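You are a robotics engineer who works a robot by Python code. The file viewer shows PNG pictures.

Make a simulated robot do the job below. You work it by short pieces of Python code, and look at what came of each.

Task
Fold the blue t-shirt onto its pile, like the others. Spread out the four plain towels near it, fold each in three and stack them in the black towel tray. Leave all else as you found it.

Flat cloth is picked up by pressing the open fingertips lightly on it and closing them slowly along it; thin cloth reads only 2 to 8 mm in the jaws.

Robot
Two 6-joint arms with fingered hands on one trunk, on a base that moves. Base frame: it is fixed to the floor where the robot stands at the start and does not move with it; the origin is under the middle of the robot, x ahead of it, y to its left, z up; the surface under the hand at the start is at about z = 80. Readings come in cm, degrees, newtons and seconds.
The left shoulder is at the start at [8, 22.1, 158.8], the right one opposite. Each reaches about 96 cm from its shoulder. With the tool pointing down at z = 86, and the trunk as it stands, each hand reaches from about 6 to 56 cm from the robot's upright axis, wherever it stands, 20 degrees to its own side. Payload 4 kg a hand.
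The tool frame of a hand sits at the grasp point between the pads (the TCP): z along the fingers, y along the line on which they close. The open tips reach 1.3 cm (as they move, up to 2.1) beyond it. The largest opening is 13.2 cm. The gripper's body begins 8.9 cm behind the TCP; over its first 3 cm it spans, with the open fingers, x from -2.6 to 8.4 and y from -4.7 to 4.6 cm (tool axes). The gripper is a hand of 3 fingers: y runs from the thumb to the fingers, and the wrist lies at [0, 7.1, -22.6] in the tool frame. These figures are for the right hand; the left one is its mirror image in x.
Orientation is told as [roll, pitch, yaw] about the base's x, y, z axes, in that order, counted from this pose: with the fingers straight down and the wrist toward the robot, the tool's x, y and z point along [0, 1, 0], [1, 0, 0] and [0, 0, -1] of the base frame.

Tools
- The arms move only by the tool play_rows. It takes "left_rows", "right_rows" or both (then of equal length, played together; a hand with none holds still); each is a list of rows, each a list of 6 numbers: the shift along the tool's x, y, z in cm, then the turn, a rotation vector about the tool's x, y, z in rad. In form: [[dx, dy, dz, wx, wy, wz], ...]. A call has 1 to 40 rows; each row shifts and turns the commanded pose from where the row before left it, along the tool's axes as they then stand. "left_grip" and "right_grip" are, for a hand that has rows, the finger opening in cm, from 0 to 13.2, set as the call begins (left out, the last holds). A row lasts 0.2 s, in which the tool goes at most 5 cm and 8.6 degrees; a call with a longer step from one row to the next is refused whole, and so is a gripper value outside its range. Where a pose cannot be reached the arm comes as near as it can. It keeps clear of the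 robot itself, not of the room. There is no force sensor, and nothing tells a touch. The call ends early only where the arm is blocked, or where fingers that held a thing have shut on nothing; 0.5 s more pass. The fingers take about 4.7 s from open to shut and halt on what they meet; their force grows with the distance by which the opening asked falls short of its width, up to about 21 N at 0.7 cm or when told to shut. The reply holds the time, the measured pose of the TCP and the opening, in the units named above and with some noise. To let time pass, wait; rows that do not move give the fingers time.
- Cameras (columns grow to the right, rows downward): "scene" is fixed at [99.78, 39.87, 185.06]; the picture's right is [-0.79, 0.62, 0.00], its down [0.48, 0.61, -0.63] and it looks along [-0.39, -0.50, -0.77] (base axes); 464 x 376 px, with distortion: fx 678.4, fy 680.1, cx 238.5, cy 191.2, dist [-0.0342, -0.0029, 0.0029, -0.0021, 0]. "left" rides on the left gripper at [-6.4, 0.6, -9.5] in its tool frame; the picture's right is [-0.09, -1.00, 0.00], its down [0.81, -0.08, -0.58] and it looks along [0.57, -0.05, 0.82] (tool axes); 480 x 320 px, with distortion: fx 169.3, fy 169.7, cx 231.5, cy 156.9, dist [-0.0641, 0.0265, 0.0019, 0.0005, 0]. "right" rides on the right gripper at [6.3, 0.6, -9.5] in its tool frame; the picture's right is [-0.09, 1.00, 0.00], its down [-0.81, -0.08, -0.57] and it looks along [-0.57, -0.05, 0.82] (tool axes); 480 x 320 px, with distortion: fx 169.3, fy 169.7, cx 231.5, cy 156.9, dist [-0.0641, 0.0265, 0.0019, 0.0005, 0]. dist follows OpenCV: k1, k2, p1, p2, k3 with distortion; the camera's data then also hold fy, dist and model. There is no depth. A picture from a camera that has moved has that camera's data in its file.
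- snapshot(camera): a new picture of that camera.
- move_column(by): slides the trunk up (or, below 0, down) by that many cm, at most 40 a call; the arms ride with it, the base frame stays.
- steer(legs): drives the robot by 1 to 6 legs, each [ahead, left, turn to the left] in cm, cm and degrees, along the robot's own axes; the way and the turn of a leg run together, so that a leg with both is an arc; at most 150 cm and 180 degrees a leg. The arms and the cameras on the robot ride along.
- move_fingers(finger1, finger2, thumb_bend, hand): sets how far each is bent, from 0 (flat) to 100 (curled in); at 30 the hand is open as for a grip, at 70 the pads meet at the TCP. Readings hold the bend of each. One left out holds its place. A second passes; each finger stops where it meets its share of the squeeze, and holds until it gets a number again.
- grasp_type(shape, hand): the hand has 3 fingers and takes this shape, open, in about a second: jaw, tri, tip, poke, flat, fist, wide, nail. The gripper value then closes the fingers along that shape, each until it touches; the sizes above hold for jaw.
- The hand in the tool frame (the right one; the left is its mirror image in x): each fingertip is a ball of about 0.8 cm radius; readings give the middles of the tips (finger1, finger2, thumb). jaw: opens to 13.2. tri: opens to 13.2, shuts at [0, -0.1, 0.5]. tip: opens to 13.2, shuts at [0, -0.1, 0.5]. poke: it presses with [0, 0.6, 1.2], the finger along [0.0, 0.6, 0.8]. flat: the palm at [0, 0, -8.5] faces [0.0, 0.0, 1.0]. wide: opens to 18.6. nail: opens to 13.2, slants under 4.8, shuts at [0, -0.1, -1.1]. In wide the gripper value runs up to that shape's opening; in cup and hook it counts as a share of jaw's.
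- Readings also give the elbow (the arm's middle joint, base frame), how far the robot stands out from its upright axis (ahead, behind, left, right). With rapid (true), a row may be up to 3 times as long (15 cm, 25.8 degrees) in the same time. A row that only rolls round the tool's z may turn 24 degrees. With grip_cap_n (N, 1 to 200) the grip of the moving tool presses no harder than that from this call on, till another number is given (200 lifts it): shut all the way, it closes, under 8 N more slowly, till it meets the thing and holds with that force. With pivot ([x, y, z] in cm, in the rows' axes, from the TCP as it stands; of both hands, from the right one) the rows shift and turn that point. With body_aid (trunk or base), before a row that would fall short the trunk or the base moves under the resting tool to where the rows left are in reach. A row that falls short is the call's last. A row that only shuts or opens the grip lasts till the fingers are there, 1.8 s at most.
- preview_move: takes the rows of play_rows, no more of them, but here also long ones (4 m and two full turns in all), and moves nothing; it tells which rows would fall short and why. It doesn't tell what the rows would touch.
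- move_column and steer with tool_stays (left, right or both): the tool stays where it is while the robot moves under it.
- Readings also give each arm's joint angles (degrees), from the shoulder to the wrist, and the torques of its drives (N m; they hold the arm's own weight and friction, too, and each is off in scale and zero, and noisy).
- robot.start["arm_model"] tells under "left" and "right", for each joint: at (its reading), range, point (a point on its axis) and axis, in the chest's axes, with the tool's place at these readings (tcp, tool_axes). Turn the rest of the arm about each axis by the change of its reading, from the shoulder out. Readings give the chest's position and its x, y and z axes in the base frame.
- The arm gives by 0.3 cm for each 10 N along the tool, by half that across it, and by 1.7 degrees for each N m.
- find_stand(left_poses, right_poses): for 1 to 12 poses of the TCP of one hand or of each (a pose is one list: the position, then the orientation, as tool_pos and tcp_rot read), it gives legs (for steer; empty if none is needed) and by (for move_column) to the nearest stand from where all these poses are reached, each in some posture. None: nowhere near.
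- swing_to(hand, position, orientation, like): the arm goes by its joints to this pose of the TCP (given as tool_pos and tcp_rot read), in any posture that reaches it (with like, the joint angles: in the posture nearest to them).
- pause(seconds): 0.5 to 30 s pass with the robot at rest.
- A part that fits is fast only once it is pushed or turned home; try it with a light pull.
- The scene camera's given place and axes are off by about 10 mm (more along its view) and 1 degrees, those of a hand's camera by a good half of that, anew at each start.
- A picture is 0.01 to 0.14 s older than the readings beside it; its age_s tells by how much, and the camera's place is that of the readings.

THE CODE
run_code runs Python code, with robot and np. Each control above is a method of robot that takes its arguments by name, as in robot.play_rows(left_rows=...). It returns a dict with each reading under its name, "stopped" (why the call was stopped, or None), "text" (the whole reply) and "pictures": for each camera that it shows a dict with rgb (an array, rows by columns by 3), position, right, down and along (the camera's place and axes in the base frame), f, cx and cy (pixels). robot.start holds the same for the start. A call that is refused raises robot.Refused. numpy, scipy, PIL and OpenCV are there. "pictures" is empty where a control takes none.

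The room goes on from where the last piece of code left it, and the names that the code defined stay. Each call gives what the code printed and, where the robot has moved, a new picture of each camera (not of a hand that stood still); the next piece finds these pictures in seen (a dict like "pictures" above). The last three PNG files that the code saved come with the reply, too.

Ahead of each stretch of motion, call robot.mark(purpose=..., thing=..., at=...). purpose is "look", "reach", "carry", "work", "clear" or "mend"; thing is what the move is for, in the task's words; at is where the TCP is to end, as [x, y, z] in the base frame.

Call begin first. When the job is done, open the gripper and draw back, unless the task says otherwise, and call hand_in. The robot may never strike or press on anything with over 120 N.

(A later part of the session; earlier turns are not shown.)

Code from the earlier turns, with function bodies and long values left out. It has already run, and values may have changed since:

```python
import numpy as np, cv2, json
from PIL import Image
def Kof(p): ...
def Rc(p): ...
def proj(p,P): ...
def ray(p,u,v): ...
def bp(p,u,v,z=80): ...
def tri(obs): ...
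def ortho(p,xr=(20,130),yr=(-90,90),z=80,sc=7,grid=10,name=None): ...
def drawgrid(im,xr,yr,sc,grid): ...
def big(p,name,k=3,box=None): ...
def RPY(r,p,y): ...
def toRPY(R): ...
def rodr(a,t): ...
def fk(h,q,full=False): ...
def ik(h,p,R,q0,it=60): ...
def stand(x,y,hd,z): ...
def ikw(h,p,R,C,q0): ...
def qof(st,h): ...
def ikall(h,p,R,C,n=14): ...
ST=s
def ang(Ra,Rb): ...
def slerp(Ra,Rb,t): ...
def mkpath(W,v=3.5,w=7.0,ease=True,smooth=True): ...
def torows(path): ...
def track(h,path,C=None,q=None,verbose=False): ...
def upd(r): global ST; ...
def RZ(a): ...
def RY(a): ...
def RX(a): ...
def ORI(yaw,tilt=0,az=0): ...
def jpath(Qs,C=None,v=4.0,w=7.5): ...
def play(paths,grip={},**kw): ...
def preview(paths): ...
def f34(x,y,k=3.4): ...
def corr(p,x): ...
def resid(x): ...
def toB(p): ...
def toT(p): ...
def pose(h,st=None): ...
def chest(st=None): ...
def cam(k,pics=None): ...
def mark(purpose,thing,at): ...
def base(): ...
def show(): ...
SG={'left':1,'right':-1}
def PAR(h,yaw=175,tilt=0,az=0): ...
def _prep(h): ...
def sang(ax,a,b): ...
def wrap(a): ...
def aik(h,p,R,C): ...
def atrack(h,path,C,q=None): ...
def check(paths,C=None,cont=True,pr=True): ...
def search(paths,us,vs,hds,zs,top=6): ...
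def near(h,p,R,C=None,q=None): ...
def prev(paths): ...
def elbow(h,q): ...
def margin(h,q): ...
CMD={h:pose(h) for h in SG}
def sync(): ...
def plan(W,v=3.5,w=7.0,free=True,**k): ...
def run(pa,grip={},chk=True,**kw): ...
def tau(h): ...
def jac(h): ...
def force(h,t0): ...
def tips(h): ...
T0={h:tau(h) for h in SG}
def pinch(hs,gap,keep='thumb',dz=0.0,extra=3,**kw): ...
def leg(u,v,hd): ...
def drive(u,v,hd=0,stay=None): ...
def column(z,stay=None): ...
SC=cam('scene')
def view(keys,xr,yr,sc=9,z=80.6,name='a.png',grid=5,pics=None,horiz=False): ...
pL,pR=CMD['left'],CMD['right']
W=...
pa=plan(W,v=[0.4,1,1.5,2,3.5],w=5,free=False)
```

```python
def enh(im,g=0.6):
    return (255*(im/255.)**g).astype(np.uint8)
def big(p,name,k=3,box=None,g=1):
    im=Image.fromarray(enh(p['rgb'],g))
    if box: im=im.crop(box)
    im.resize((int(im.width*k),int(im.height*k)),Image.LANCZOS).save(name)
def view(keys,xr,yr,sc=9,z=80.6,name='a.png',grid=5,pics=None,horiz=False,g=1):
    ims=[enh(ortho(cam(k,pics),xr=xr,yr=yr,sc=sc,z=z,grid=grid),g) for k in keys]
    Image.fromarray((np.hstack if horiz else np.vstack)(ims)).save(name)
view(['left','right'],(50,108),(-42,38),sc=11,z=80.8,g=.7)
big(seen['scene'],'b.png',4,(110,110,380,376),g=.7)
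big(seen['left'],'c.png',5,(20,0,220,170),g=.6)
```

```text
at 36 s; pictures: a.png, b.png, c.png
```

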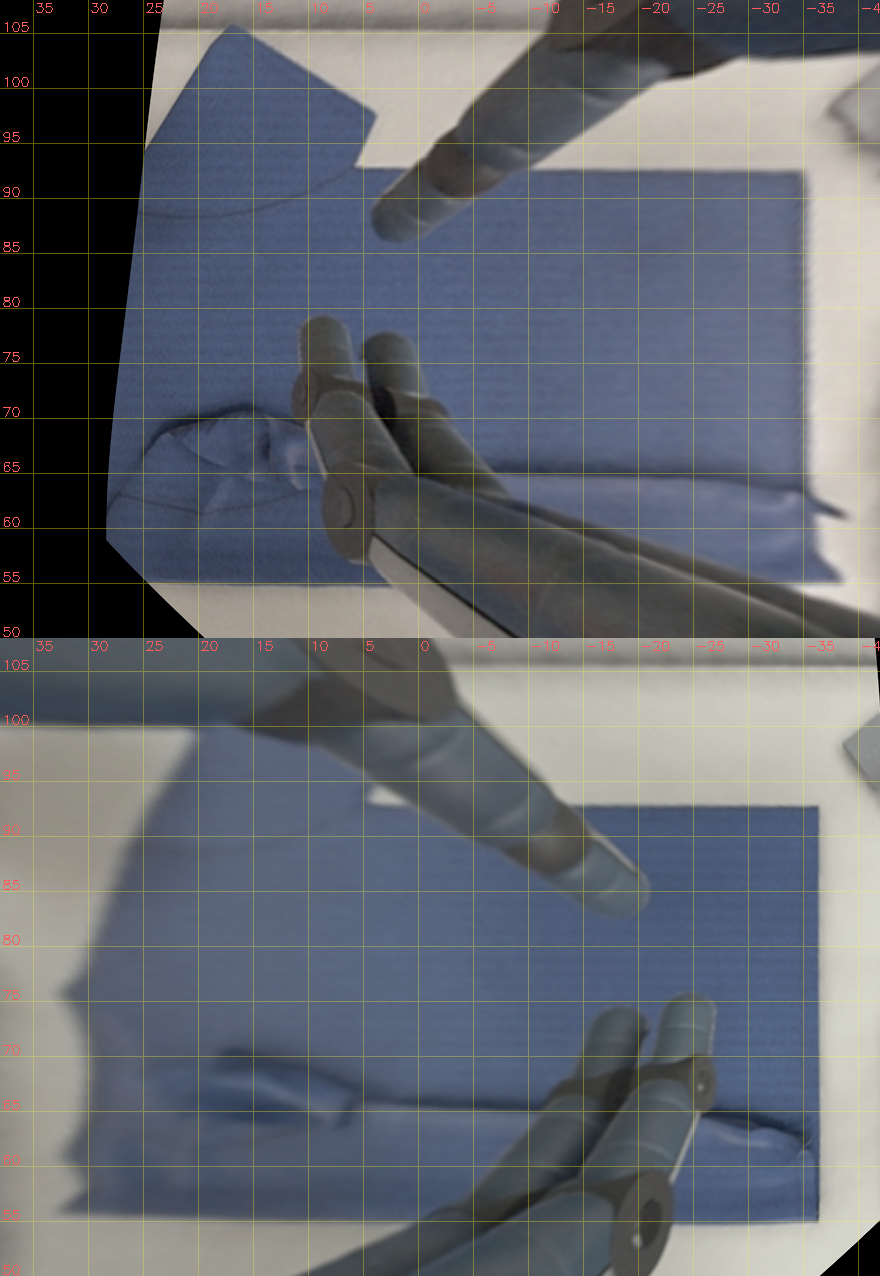

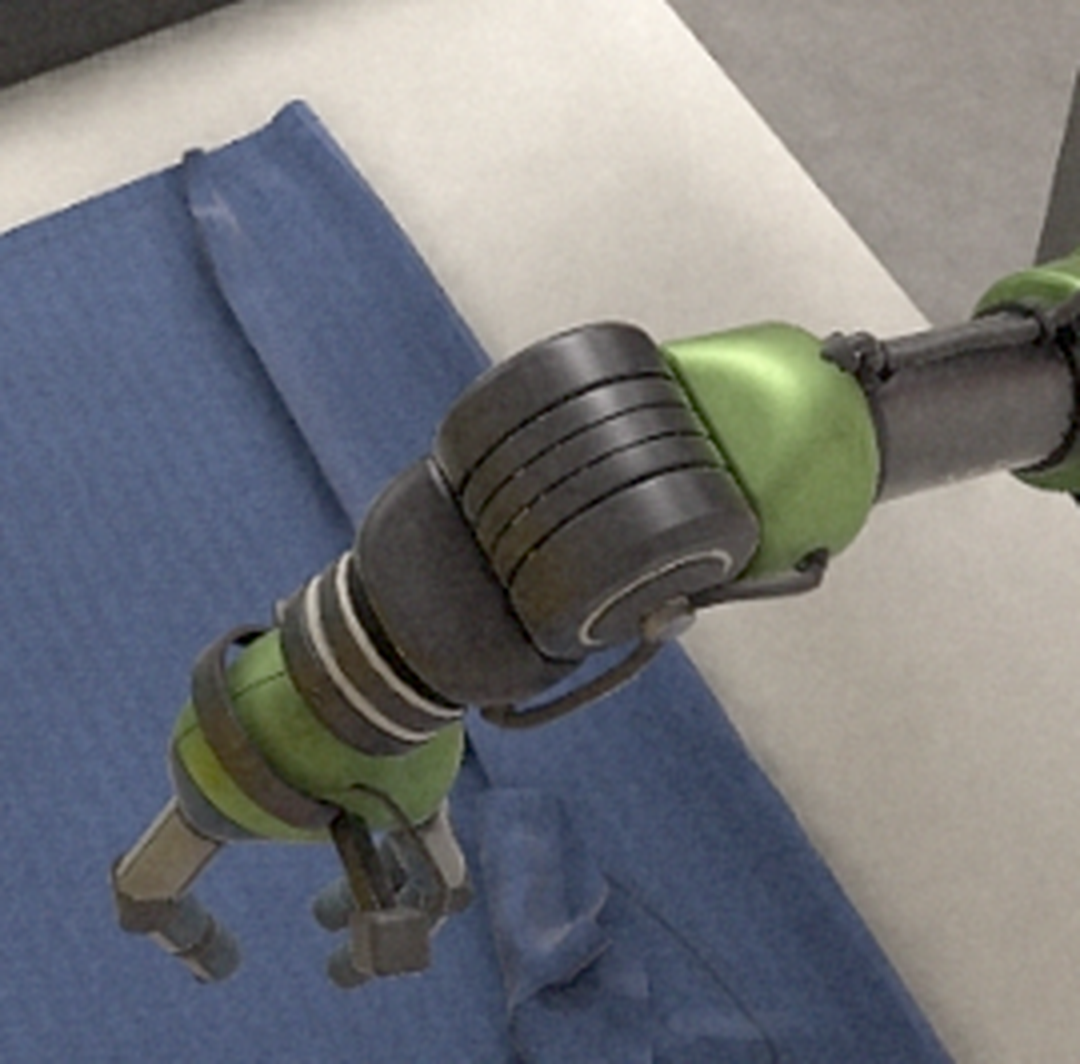

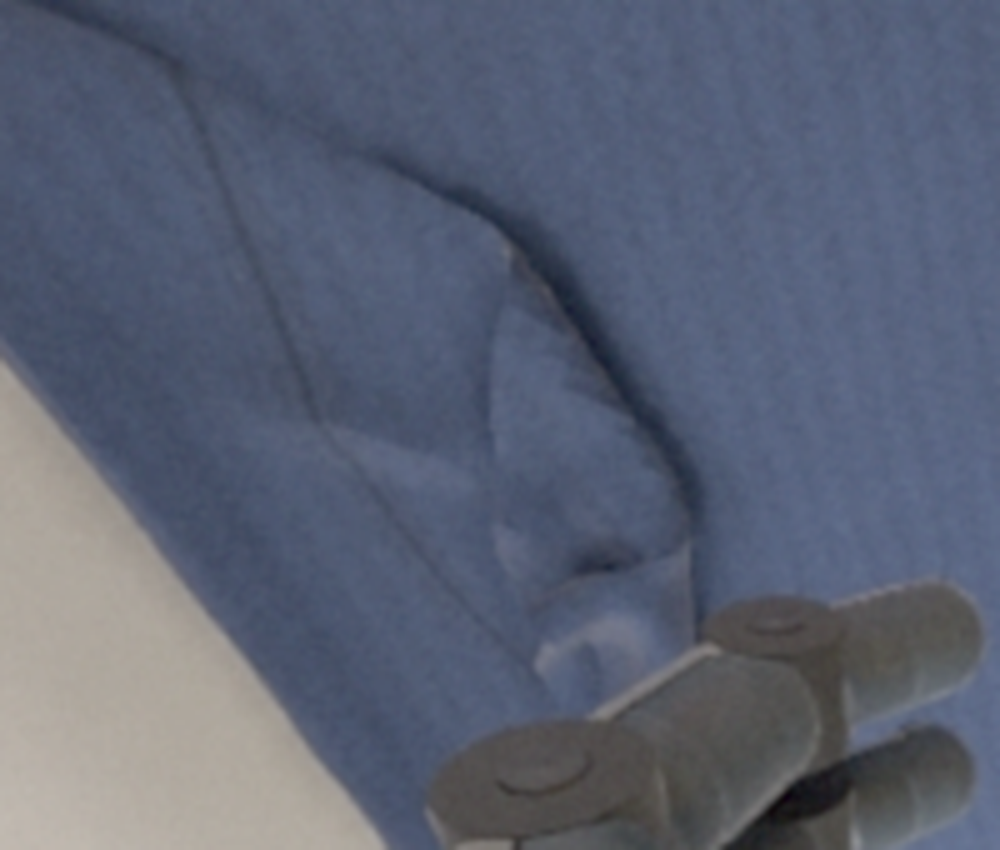

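```python
def LEV(R,gap):
    "roll about tool x so that the thumb and the lower finger touch together"
    f=np.array([[1.2,gap/2+.8,.55],[-1.2,gap/2+.8,.55]]); t=np.array([0,-gap/2-.85,.45])
    aa=np.linspace(-25,25,501); e=[abs((f@(R@RX(a)).T)[:,2].min()-((R@RX(a))@t)[2]) for a in aa]
    return R@RX(aa[int(np.argmin(e))])
def touchz(R,gap,z):
    T=np.array([[1.2,gap/2+.8,.55],[-1.2,gap/2+.8,.55],[0,-gap/2-.85,.45]])@R.T
    return z+0.8-T[:,2].min()
RL=LEV(ORI(90,28),3.5); print(RL.round(2),touchz(RL,3.5,80.35),touchz(RL,0,80.35),touchz(PAR('right'),3.5,80.35))
ff={'left':[((102.3,16.3,81.9),RL),((82,16.3,99),ORI(90,35)),((62.4,16.3,84.3),ORI(90,40))],
    'right':[((90.3,-33.7,81.6),PAR('right',170)),((82,-33.7,87),PAR('right',170,20)),((75.7,-33.7,83.5),PAR('right',170,44))]}
for z in [140,137,134]:
    C=stand(23.6,-7.9,0,z); print(z)
    for h in ff:
        for q in atrack(h,ff[h],C): print('  ',h,q.round(0),margin(h,q).round(0) if not np.isnan(q[0]) else '')
```

```text
[[-0.88 -0.07  0.46]
 [ 0.    0.99  0.14]
 [-0.47  0.13 -0.87]] 81.87289079474236 82.09327507369517 81.69999999999999
140
   left [  6.  42.  34.  41. -59.  60.] [101.  82.  16. 123.  56. 112.]
   left [ 14.   5. 116.  47. -95.  79.] [ 93.  47.  31. 117.  20.  93.]
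   left [ 29. -30. 120.  54. -83.  42.] [ 78. -14.  27. 110.  32. 130.]
   right [  6.  22.  70.  12. -54. 161.] [101.  79.  52. 152.  61.  11.]
   right [  8.  -3. 104.  19. -45. 155.] [ 99.  32.  43. 145.  70.  17.]
   right [ 12. -20. 102.  94. -18.  76.] [95.  2. 45. 70. 97. 96.]
137
   left [  6.  39.  44.  39. -64.  65.] [101.  85.  26. 125.  51. 107.]
   left [ 14.   7. 119.  47. -99.  83.] [ 93.  51.  28. 117.  16.  89.]
   left [ 29. -31. 125.  53. -86.  46.] [ 78. -14.  22. 111.  29. 126.]
   right [  6.  22.  75.  12. -59. 162.] [101.  78.  57. 152.  56.  10.]
   right [  8.  -2. 109.  17. -49. 157.] [ 99.  34.  38. 147.  66.  15.]
   right [ 12. -21. 108.  80. -19.  91.] [95.  2. 39. 84. 96. 81.]
134
   left [  6.  37.  52.  37. -69.  69.] [101.  87.  34. 127.  46. 103.]
   left [  14.   10.  121.   48. -102.   87.] [ 93.  56.  26. 116.  13.  85.]
   left [ 29. -31. 130.  53. -89.  50.] [ 78. -14.  17. 111.  26. 122.]
   right [  6.  22.  80.  11. -63. 163.] [101.  79.  62. 153.  52.   9.]
   right [  8.  -1. 113.  16. -54. 159.] [ 99.  36.  34. 148.  61.  13.]
   right [ 12. -22. 113.  67. -20. 105.] [95.  2. 34. 97. 95. 67.]
at 36 s; pictures: none, as the robot has not moved
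```

```python
C=stand(23.6,-7.9,0,138)
for R in [ORI(90,45,30),ORI(100,45,35),ORI(115,45,30),ORI(90,50,30)]:
    q=atrack('left',[((62.4,16.3,84.3),R)],C)[0]; print(q.round(0),margin('left',q).round(0))
gL=(np.array([102.0,16.3,83.4]),RL); gR=(np.array([90.4,-33.6,83.0]),PAR('right',170))
mark('reach','the blue t-shirt',gL[0])
column(138)
pa=plan({'left':[(gL[0]+[-5,0,4],ORI(100,26)),gL],'right':[(gR[0]+[-2,0,3],gR[1]),gR]},v=[3.5,2]); check(pa)
run(pa,{'left':3.5,'right':2.6}); show(); print(tips('left'),tips('right'))
view(['left','right'],(80,110),(-42,30),sc=16,z=80.35,g=.7)
```

```text
[  2. -35. 127.  24. -60.  68.] [105.   6.  20. 140.  55. 104.]
[ -2. -35. 127.  18. -52.  82.] [105.  11.  20. 146.  63.  90.]
[  2. -38. 125.  31. -39.  81.] [105.   7.  22. 133.  76.  91.]
[ -1. -37. 126.  21. -52.  68.] [106.   9.  21. 143.  63. 104.]
left n 15 margin 11 (row 0 j6) maxstep 9 q0 [3.0, 2.0, 110.0, 13.0, -64.0, 161.0] qend [5.0, 38.0, 46.0, 38.0, -66.0, 66.0] elbow zmin 101 wrist umax 91 zmin 104
right n 15 margin 8 (row 0 j6) maxstep 3 q0 [5.0, -1.0, 114.0, 12.0, -64.0, 164.0] qend [6.0, 22.0, 75.0, 12.0, -59.0, 162.0] elbow zmin 100 wrist umax 83 zmin 106
t 41.8 stopped None base(T) [23.6 -7.9  0.1] chest z 137.88
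  left [102.02  16.21  83.3 ] z [ 0.47  0.14 -0.87] y [-0.06  0.99  0.12] gap 3.48 q [6.0, 37.0, 49.0, 38.0, -67.0, 66.0]
  right [ 90.44 -33.57  82.91] z [ 0.  0. -1.] y [-0.98 -0.17 -0.  ] gap 2.62 q [6.0, 22.0, 77.0, 12.0, -60.0, 162.0]
[[103.13  18.8   83.67]
 [101.07  18.76  82.56]
 [102.39  13.73  82.55]] [[ 88.58 -35.13  82.39]
 [ 88.12 -32.72  82.45]
 [ 92.64 -33.23  82.48]]
at 42 s; pictures: scene, right, left, a.png
```

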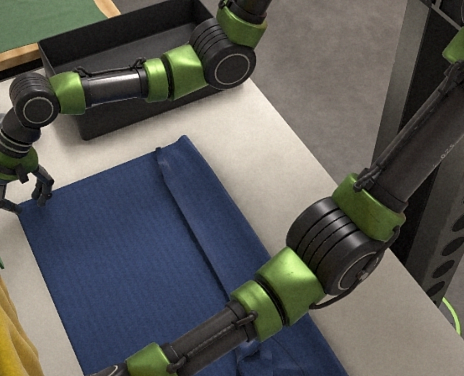

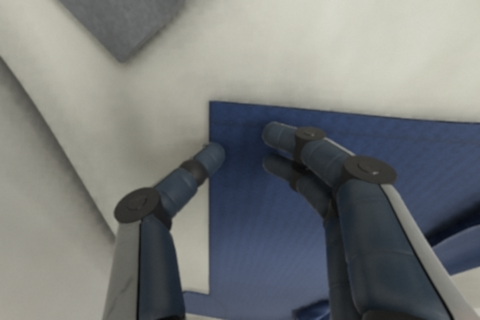

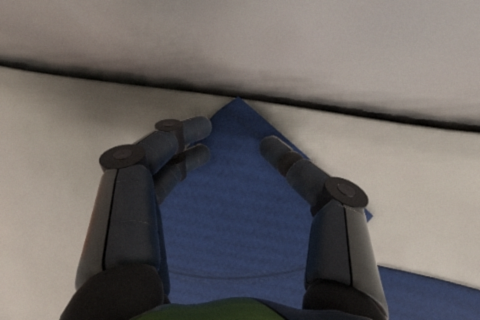

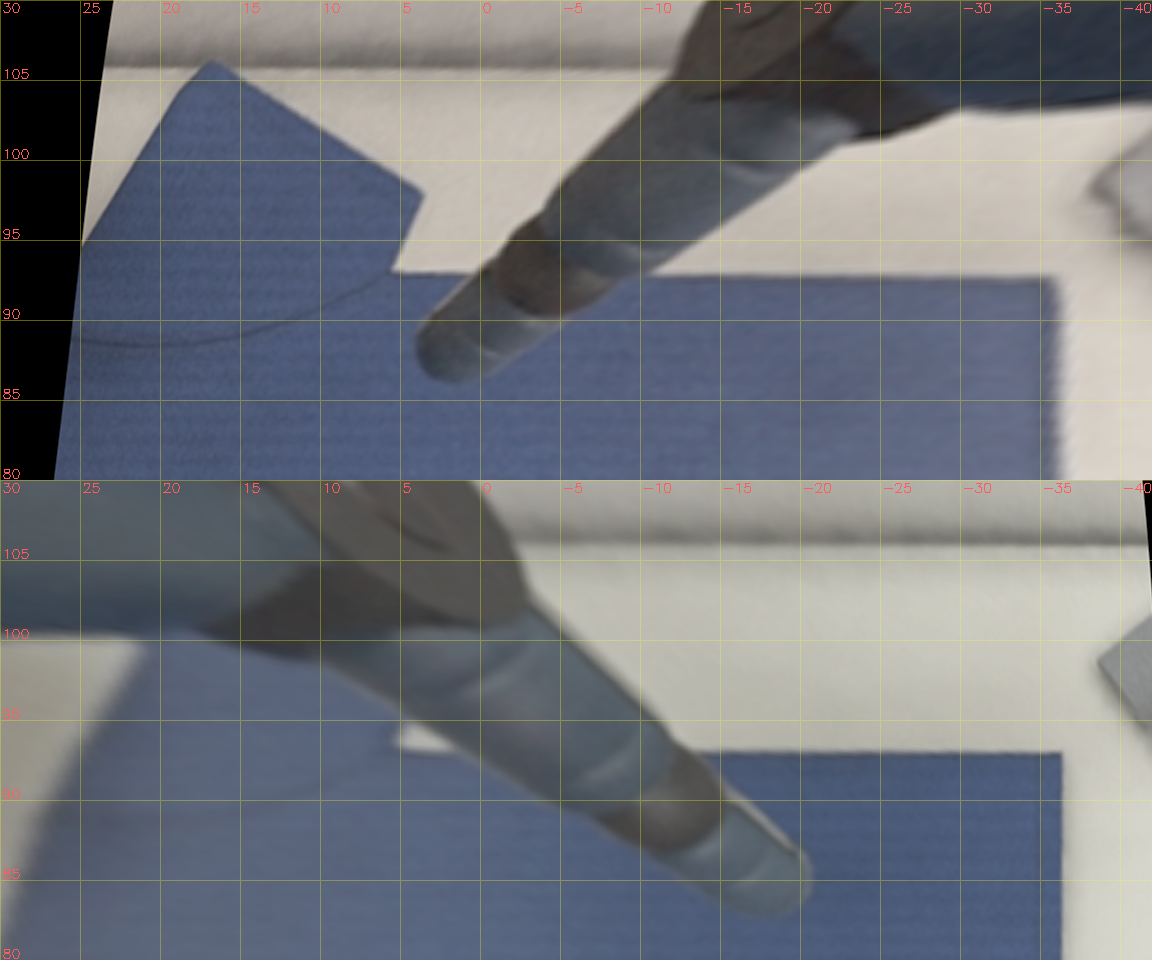

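```python
def snap(*ks):
    out={}
    for k in ks or ['scene','left','right']:
        r=robot.snapshot(camera=k); out[k]=r['pictures'][k]
    return out
def land(shift,zs=80.35,press=0.15,v=0.5):
    "go down until the lowest tips press on a surface at zs; shift: hand->(du,dv)"
    global T0
    T0={h:tau(h) for h in SG}; W={}
    for h in shift:
        p,R=pose(h); R=CMD[h][1]; z=zs[h] if isinstance(zs,dict) else zs
        dz=z+0.8-press-tips(h)[:,2].min(); d=np.r_[shift[h],0]
        W[h]=[(p+d+[0,0,dz*0.5],R),(p+d+[0,0,dz],R)]
    run(plan(W,v=[max(v,0.7),v]),chk=False)
    for h in shift: print(h,'cmd',CMD[h][0].round(2),'meas',pose(h)[0].round(2),'F',force(h,T0[h]),'tips z',tips(h)[:,2])
mark('reach','the blue t-shirt',[102.7,16.4,81.8])
land({'left':(0.7,0.2),'right':(0.15,-0.6)})
```

```text
left cmd [102.72  16.41  81.75] meas [102.69  16.43  81.86] F [-2.1  0.4  1.8] tips z [82.23 81.12 81.11]
right cmd [ 90.59 -34.17  81.52] meas [ 90.57 -34.18  81.64] F [-2.2 -0.8  3.4] tips z [81.12 81.18 81.21]
at 44 s; pictures: scene, right, left
```

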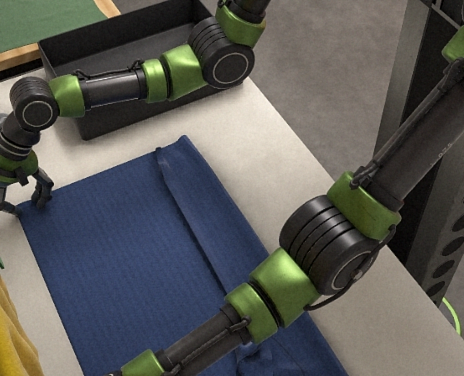

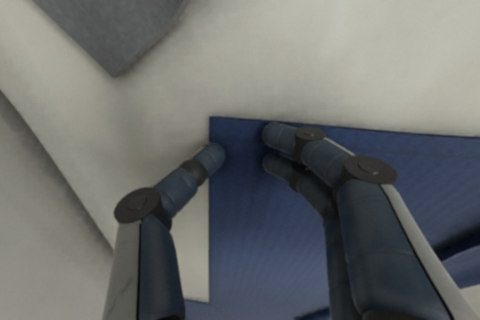

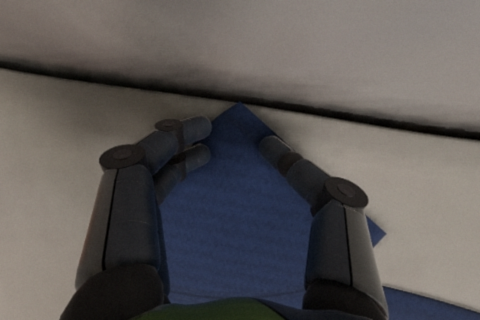

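```python
def pinch(hs,keep='thumb',extra=3,lev=True,**kw):
    "close with the tips kept at their height; the kept side stays where it is"
    gaps={h:ST[h+'_finger_gap'] for h in hs}
    ns={h:max(2,gaps[h]/2/0.28) for h in hs}; N=int(np.ceil(max(ns.values())))+extra; pa={}
    for h in hs:
        k=keep[h] if isinstance(keep,dict) else keep; gap=gaps[h]
        p,R=CMD[h]; d=R[:,1].copy(); d[2]=0; d/=np.linalg.norm(d); d=d*{'thumb':-1,'fingers':1,'none':0}[k]*(gap/2-0.2)
        z0=touchz(R,gap,0); L=[(p,R)]
        for i in range(1,N+1):
            t=min(1,i/ns[h]); g=gap*(1-t); Ri=LEV(R,max(g,1.3)) if (lev and abs(R[2,0])>0.1) else R
            L.append((p+d*t+[0,0,touchz(Ri,g,0)-z0+0.06*t],Ri))
        pa[h]=L
    r=run(pa,{h:0 for h in hs},chk=False,**kw)
    for h in hs: print(h,'gap',ST[h+'_finger_gap'],'bend',ST[h+'_bend'],'pos',pose(h)[0].round(2),'F',force(h,T0[h]))
    return r
mark('work','the blue t-shirt',CMD['left'][0])
pinch(['left','right'],{'left':'none','right':'fingers'})
pL,pR=CMD['left'],CMD['right']
W={'left':[((98,16.5,87.5),ORI(90,30,20)),((84,16.5,98),ORI(92,36,25))],
   'right':[((87.8,-34,84),PAR('right',170,5)),((82.5,-34,87.3),PAR('right',170,20))]}
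mark('work','the blue t-shirt',W['left'][-1][0])
pa=plan(W,v=[1.8,2.5],free=False); check(pa); run(pa); show()
```

```text
left gap 0.0 bend [72.0, 72.0, 70.0] pos [102.63  16.43  82.03] F [-0.2 -0.1  0.5]
right gap 0.0 bend [71.0, 71.0, 70.0] pos [ 89.5  -34.41  81.73] F [1.4 0.2 2.4]
left n 14 margin 20 (row 14 j5) maxstep 6 q0 [3.0, 40.0, 42.0, 32.0, -59.0, 69.0] qend [5.0, 9.0, 116.0, 28.0, -95.0, 85.0] elbow zmin 101 wrist umax 92 zmin 103
right n 14 margin 11 (row 4 j6) maxstep 3 q0 [7.0, 21.0, 75.0, 12.0, -58.0, 161.0] qend [8.0, -1.0, 107.0, 18.0, -49.0, 156.0] elbow zmin 100 wrist umax 83 zmin 104
t 49.4 stopped None base(T) [23.6 -7.9  0.1] chest z 137.88
  left [83.89 16.5  98.15] z [ 0.53  0.25 -0.81] y [-0.1   0.97  0.22] gap 0.0 q [5.0, 9.0, 116.0, 28.0, -95.0, 86.0]
  right [ 82.46 -34.04  87.27] z [ 0.34 -0.01 -0.94] y [-0.93 -0.18 -0.33] gap 0.0 q [8.0, -1.0, 108.0, 18.0, -49.0, 156.0]
at 50 s; pictures: scene, right, left
```

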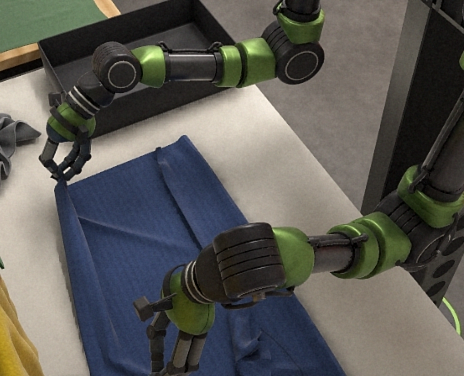

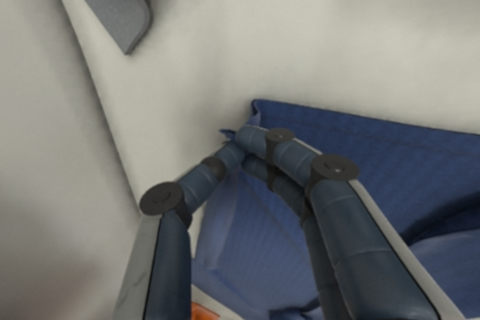

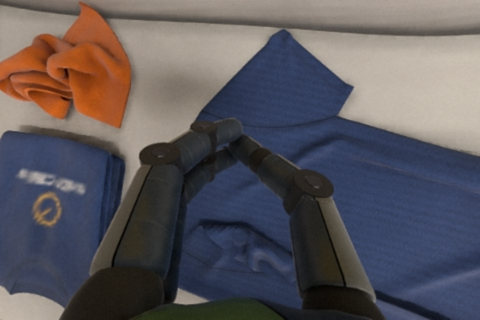

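```python
view(['left','scene'],(50,110),(-42,42),sc=11,z=80.5,g=.7)
big(seen['left'],'c.png',3.2,g=.7)
```

```text
at 50 s; pictures: a.png, c.png
```

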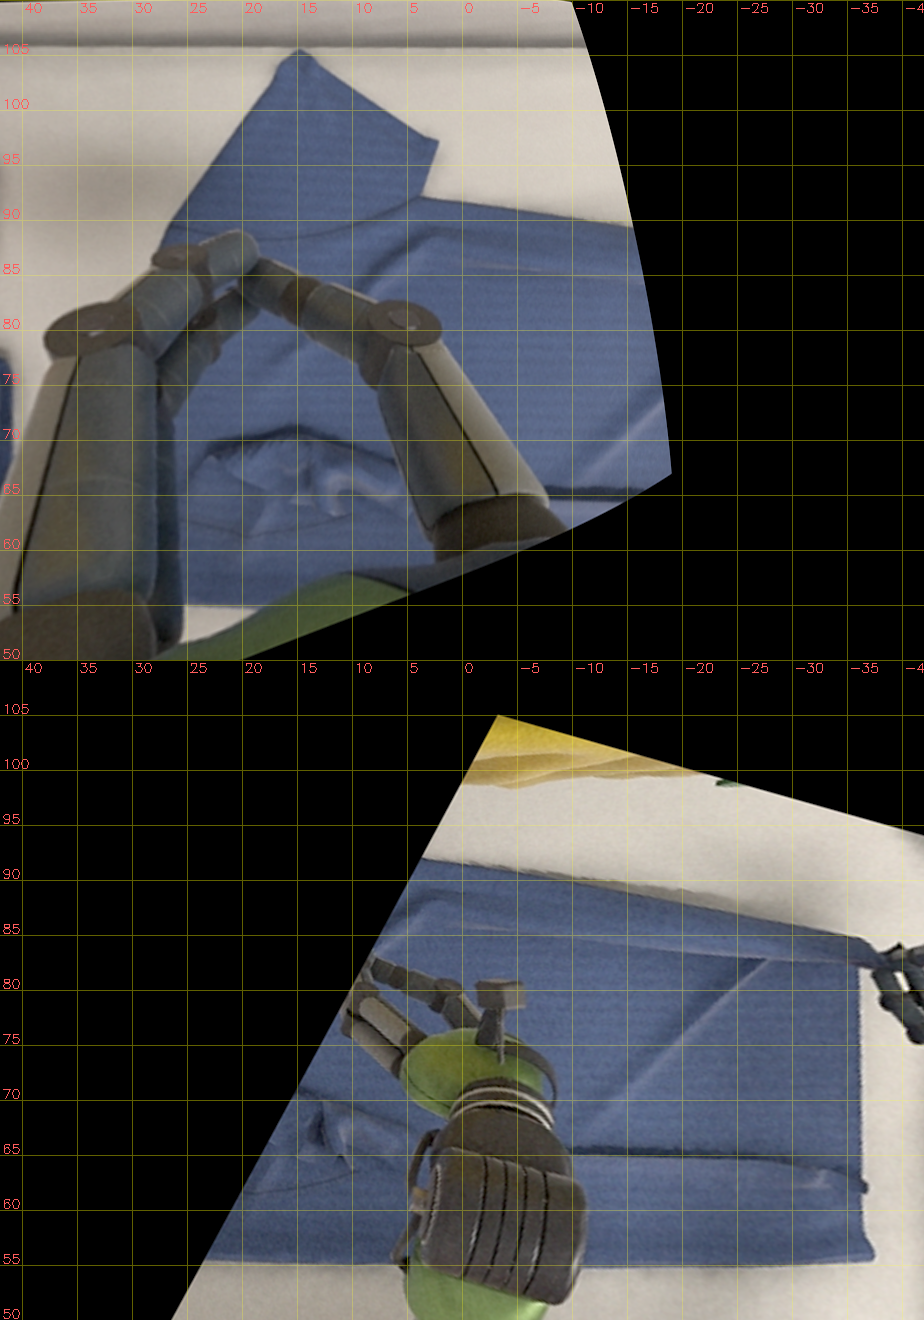

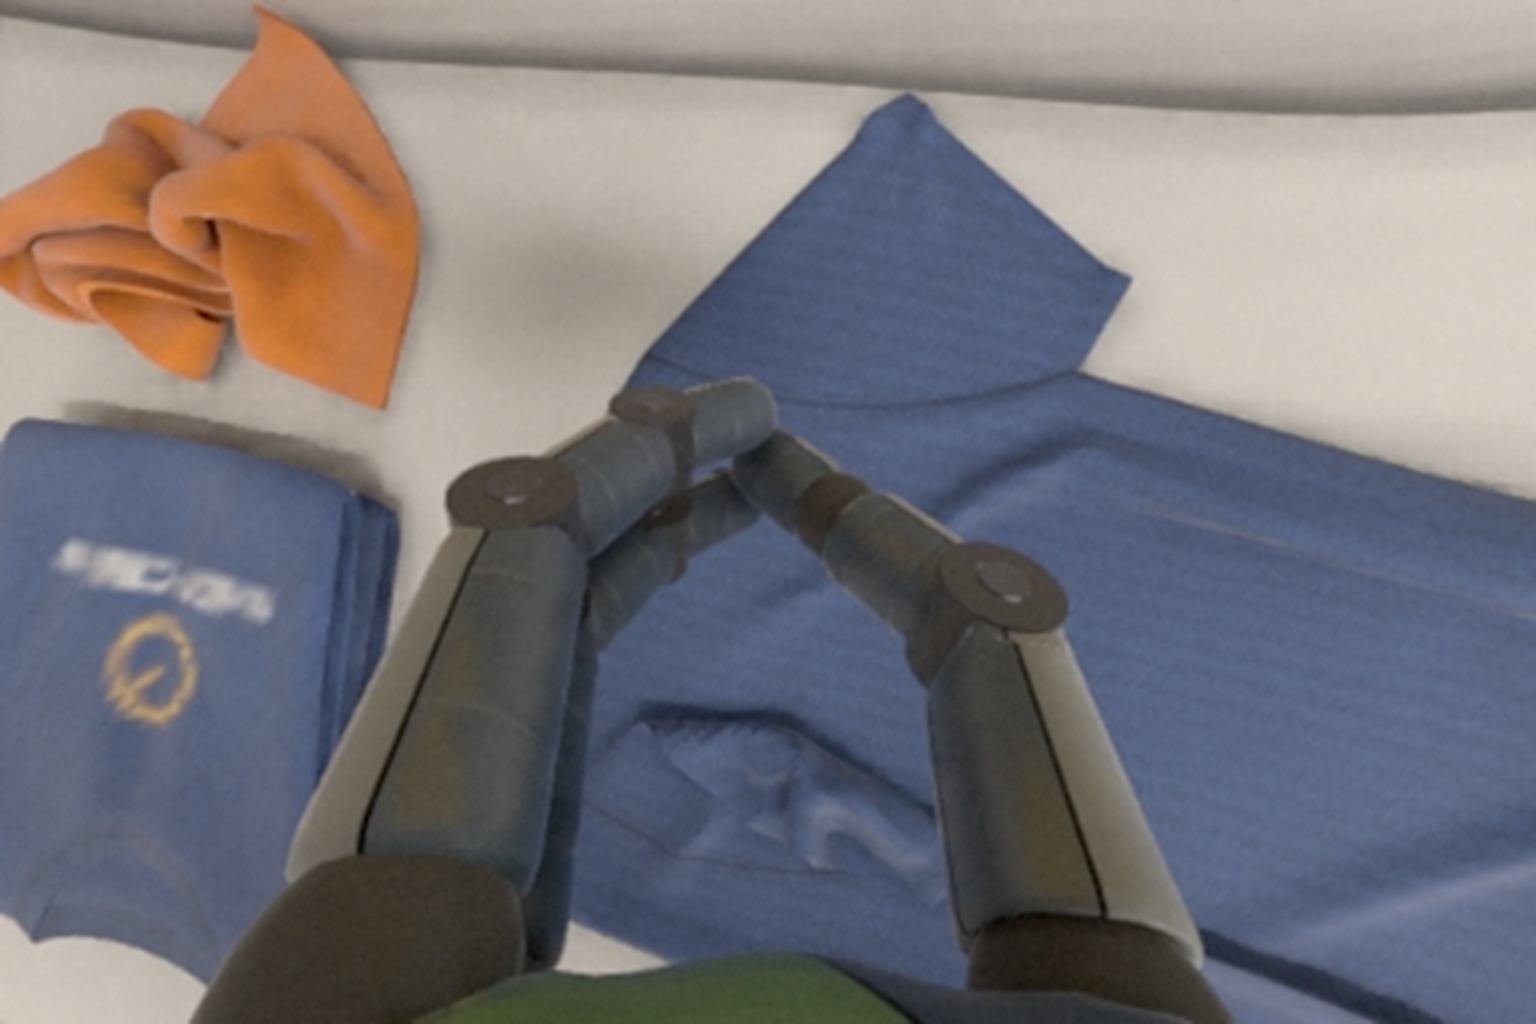

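```python
gL=(np.array([100.2,14.6,83.0]),PAR('left',166))
pa=plan({'left':[(gL[0]+[-5,0,5],PAR('left',150,10)),gL]},v=[3.5,2]); check(pa)
mark('mend','the blue t-shirt',gL[0])
run(pa,{'left':3.5}); show()
land({'left':(0,0)},press=0.2)
pinch(['left'],'fingers')
```

```text
left n 15 margin 14 (row 15 j6) maxstep 10 q0 [5.0, 9.0, 116.0, 28.0, -95.0, 86.0] qend [2.0, 43.0, 40.0, 14.0, -45.0, 158.0] elbow zmin 102 wrist umax 93 zmin 106
t 53.4 stopped None base(T) [23.6 -7.9  0.1] chest z 137.88
  left [100.29  14.64  82.98] z [ 0.  0. -1.] y [-0.97  0.24  0.  ] gap 3.43 q [2.0, 42.0, 43.0, 14.0, -47.0, 158.0]
  right [ 82.44 -34.05  87.27] z [ 0.34 -0.01 -0.94] y [-0.93 -0.17 -0.33] gap 0.0 q [8.0, -1.0, 108.0, 18.0, -49.0, 156.0]
left cmd [100.29  14.64  81.51] meas [100.3   14.66  81.59] F [ 0.4 -0.9  1.6] tips z [81.06 81.02 81.14]
left gap 0.0 bend [71.0, 71.0, 70.0] pos [98.81 15.02 81.65] F [ 0.3 -0.4  3.9]
at 57 s; pictures: scene, left
```

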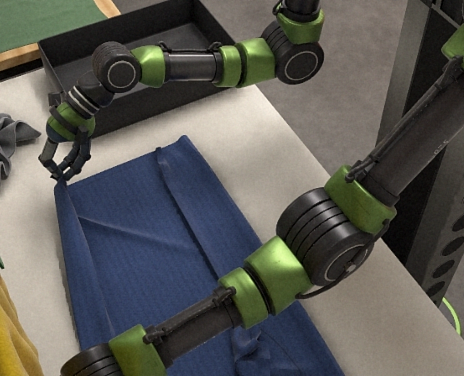

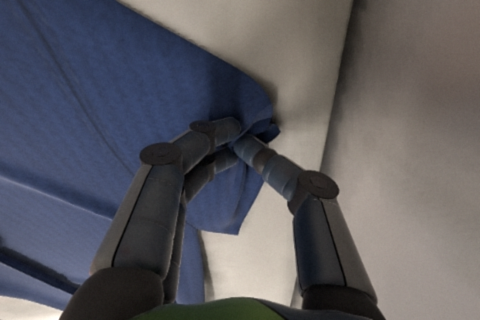

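```python
pR=CMD['right']
W={'left':[((94.5,15.5,87),PAR('left',166,3)),((83,16.6,95),PAR('left',166,18)),((72,17,91),PAR('left',166,30)),((65.6,17,85),ORI(166,40,12))],
   'right':[(pR[0]+[0.3,0.3,-0.2],pR[1]),((82,-33.8,87.2),PAR('right',170,22)),((78,-33.8,86),PAR('right',170,32)),((75.7,-33.8,83.5),ORI(-170,42,-5))]}
pa=plan(W,v=[1.8,2.5,2.5,2],w=5,free=False); check(pa); print(prev(pa))
```

```text
left n 21 margin 1 (row 18 j2) maxstep 10 q0 [2.0, 40.0, 44.0, 15.0, -46.0, 157.0] qend [6.0, -36.0, 120.0, 58.0, -13.0, 104.0] elbow zmin 100 wrist umax 92 zmin 98
right n 21 margin 3 (row 21 j2) maxstep 10 q0 [8.0, -1.0, 107.0, 18.0, -49.0, 156.0] qend [10.0, -21.0, 107.0, 68.0, -15.0, 101.0] elbow zmin 100 wrist umax 69 zmin 96
every row is in reach
at 57 s; pictures: scene
```

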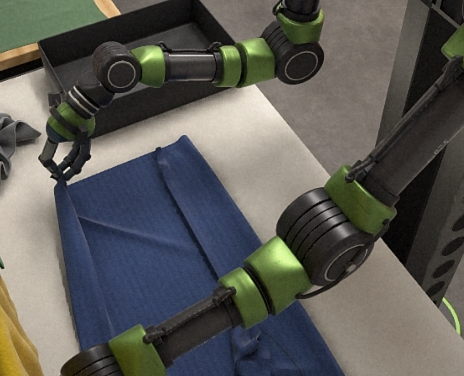

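```python
mark('work','the blue t-shirt',W['left'][-1][0])
run(pa); show()
S=snap(); view(['scene','left'],(50,100),(-42,42),sc=12,z=80.8,g=.7,pics=S)
```

```text
t 63.0 stopped None base(T) [23.6 -7.9  0.1] chest z 137.88
  left [65.51 16.93 84.98] z [ 0.63  0.14 -0.76] y [-0.76  0.29 -0.58] gap 0.0 q [6.0, -36.0, 120.0, 59.0, -13.0, 102.0]
  right [ 75.69 -33.92  83.53] z [ 0.67 -0.06 -0.74] y [-0.74 -0.2  -0.65] gap 0.0 q [10.0, -21.0, 108.0, 68.0, -15.0, 100.0]
at 63 s; pictures: scene, right, left, a.png
```

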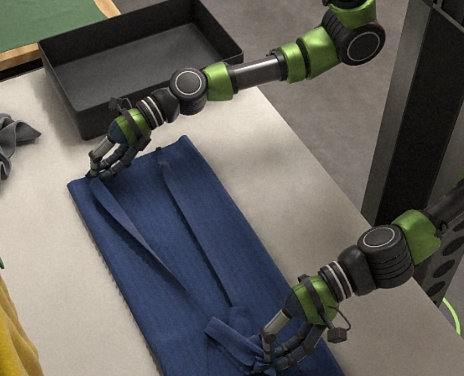

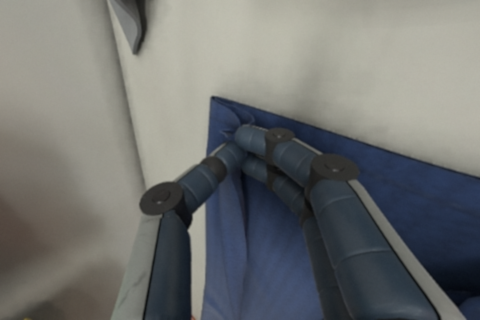

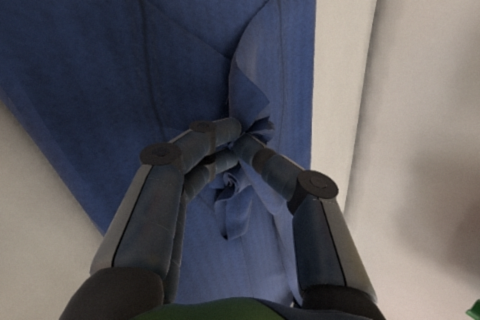

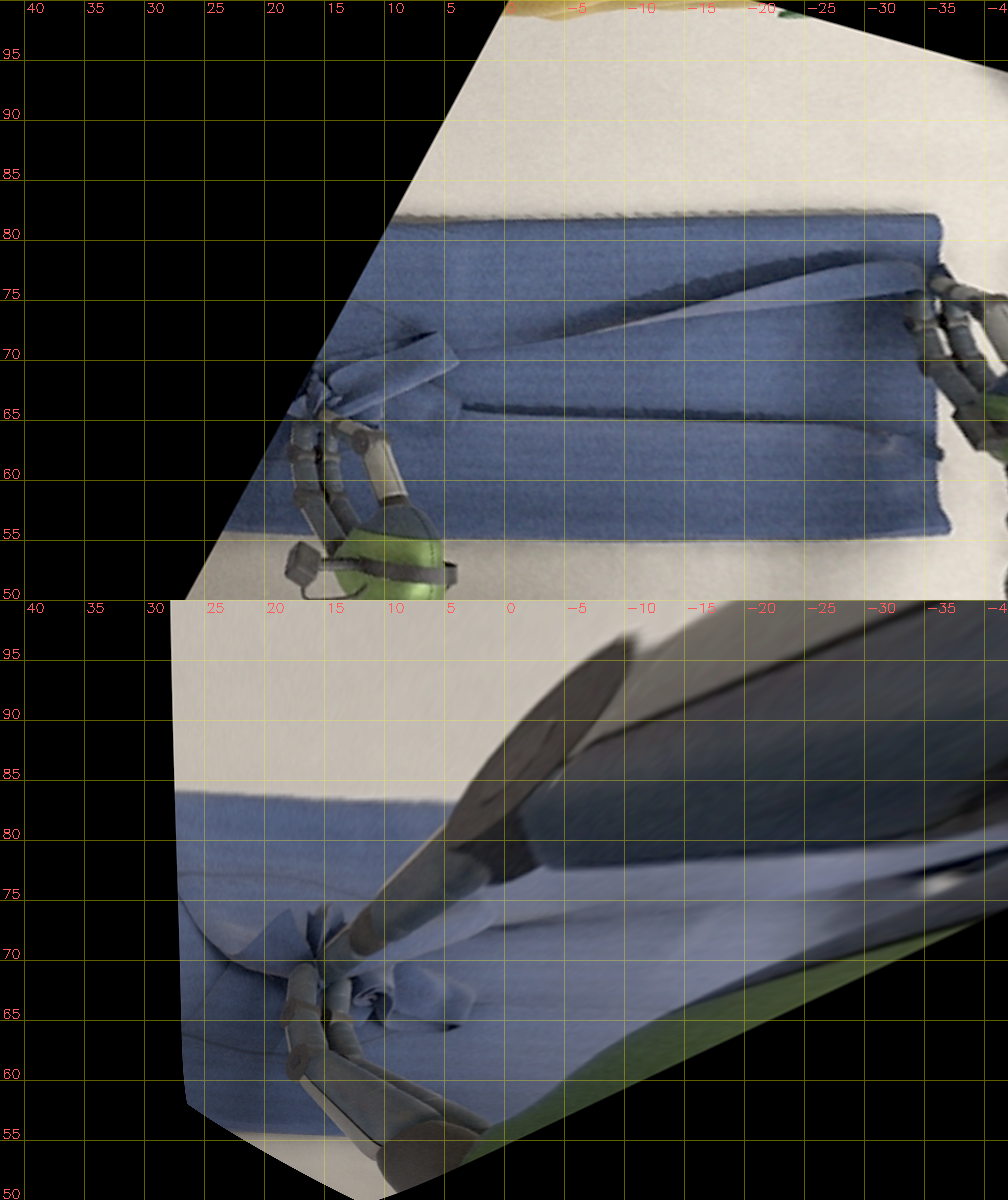

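```python
pL,pR=CMD['left'],CMD['right']
W={'left':[(pL[0]+[-0.3,0,0.5],ORI(166,33,10)),(pL[0]+[-2.0,0,-0.2],ORI(168,15,8)),(pL[0]+[-5,0,-1.8],PAR('left',170,0)),(pL[0]+[-9,0,-2.0],PAR('left',170,-4)),((58,12,96),PAR('left',150,0))],
   'right':[(pR[0]+[-0.3,0,0.5],ORI(-170,34,-4)),(pR[0]+[-1.4,0.2,0.0],ORI(-170,16,-2)),(pR[0]+[-3.3,0.4,-1.05],PAR('right',170,2)),(pR[0]+[-7,0.6,-1.05],PAR('right',170,0)),((70,-30,96),PAR('right',150,0))]}
pa=plan(W,v=[0.4,1,1.5,1.8,3.5],w=5.5,free=False); check(pa)
mark('clear','the blue t-shirt',W['left'][-1][0])
run(pa,{'left':2.8,'right':2.6}); show()
S=snap(); view(['scene','left'],(50,90),(-42,42),sc=14,z=80.8,g=.7,pics=S); big(S['left'],'c.png',3.2,g=.65); big(S['right'],'d.png',3.2,g=.65)
```

```text
left n 16 margin 0 (row 12 j2) maxstep 11 q0 [6.0, -36.0, 120.0, 57.0, -13.0, 105.0] qend [3.0, -20.0, 146.0, 21.0, -91.0, 154.0] elbow zmin 101 wrist umax 53 zmin 98
right n 16 margin 4 (row 0 j2) maxstep 16 q0 [9.0, -20.0, 107.0, 67.0, -15.0, 101.0] qend [7.0, -0.0, 128.0, 22.0, -94.0, 152.0] elbow zmin 100 wrist umax 64 zmin 96
t 66.8 stopped None base(T) [23.6 -7.9  0.1] chest z 137.88
  left [57.93 11.93 95.99] z [ 0.  0. -1.] y [-0.87  0.5  -0.  ] gap 2.88 q [3.0, -21.0, 147.0, 21.0, -91.0, 154.0]
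  right [ 69.98 -30.05  96.02] z [ 0.   -0.01 -1.  ] y [-0.86 -0.5   0.  ] gap 2.57 q [6.0, -1.0, 129.0, 22.0, -94.0, 152.0]
at 67 s; pictures: scene, right, left, a.png, c.png, d.png
```

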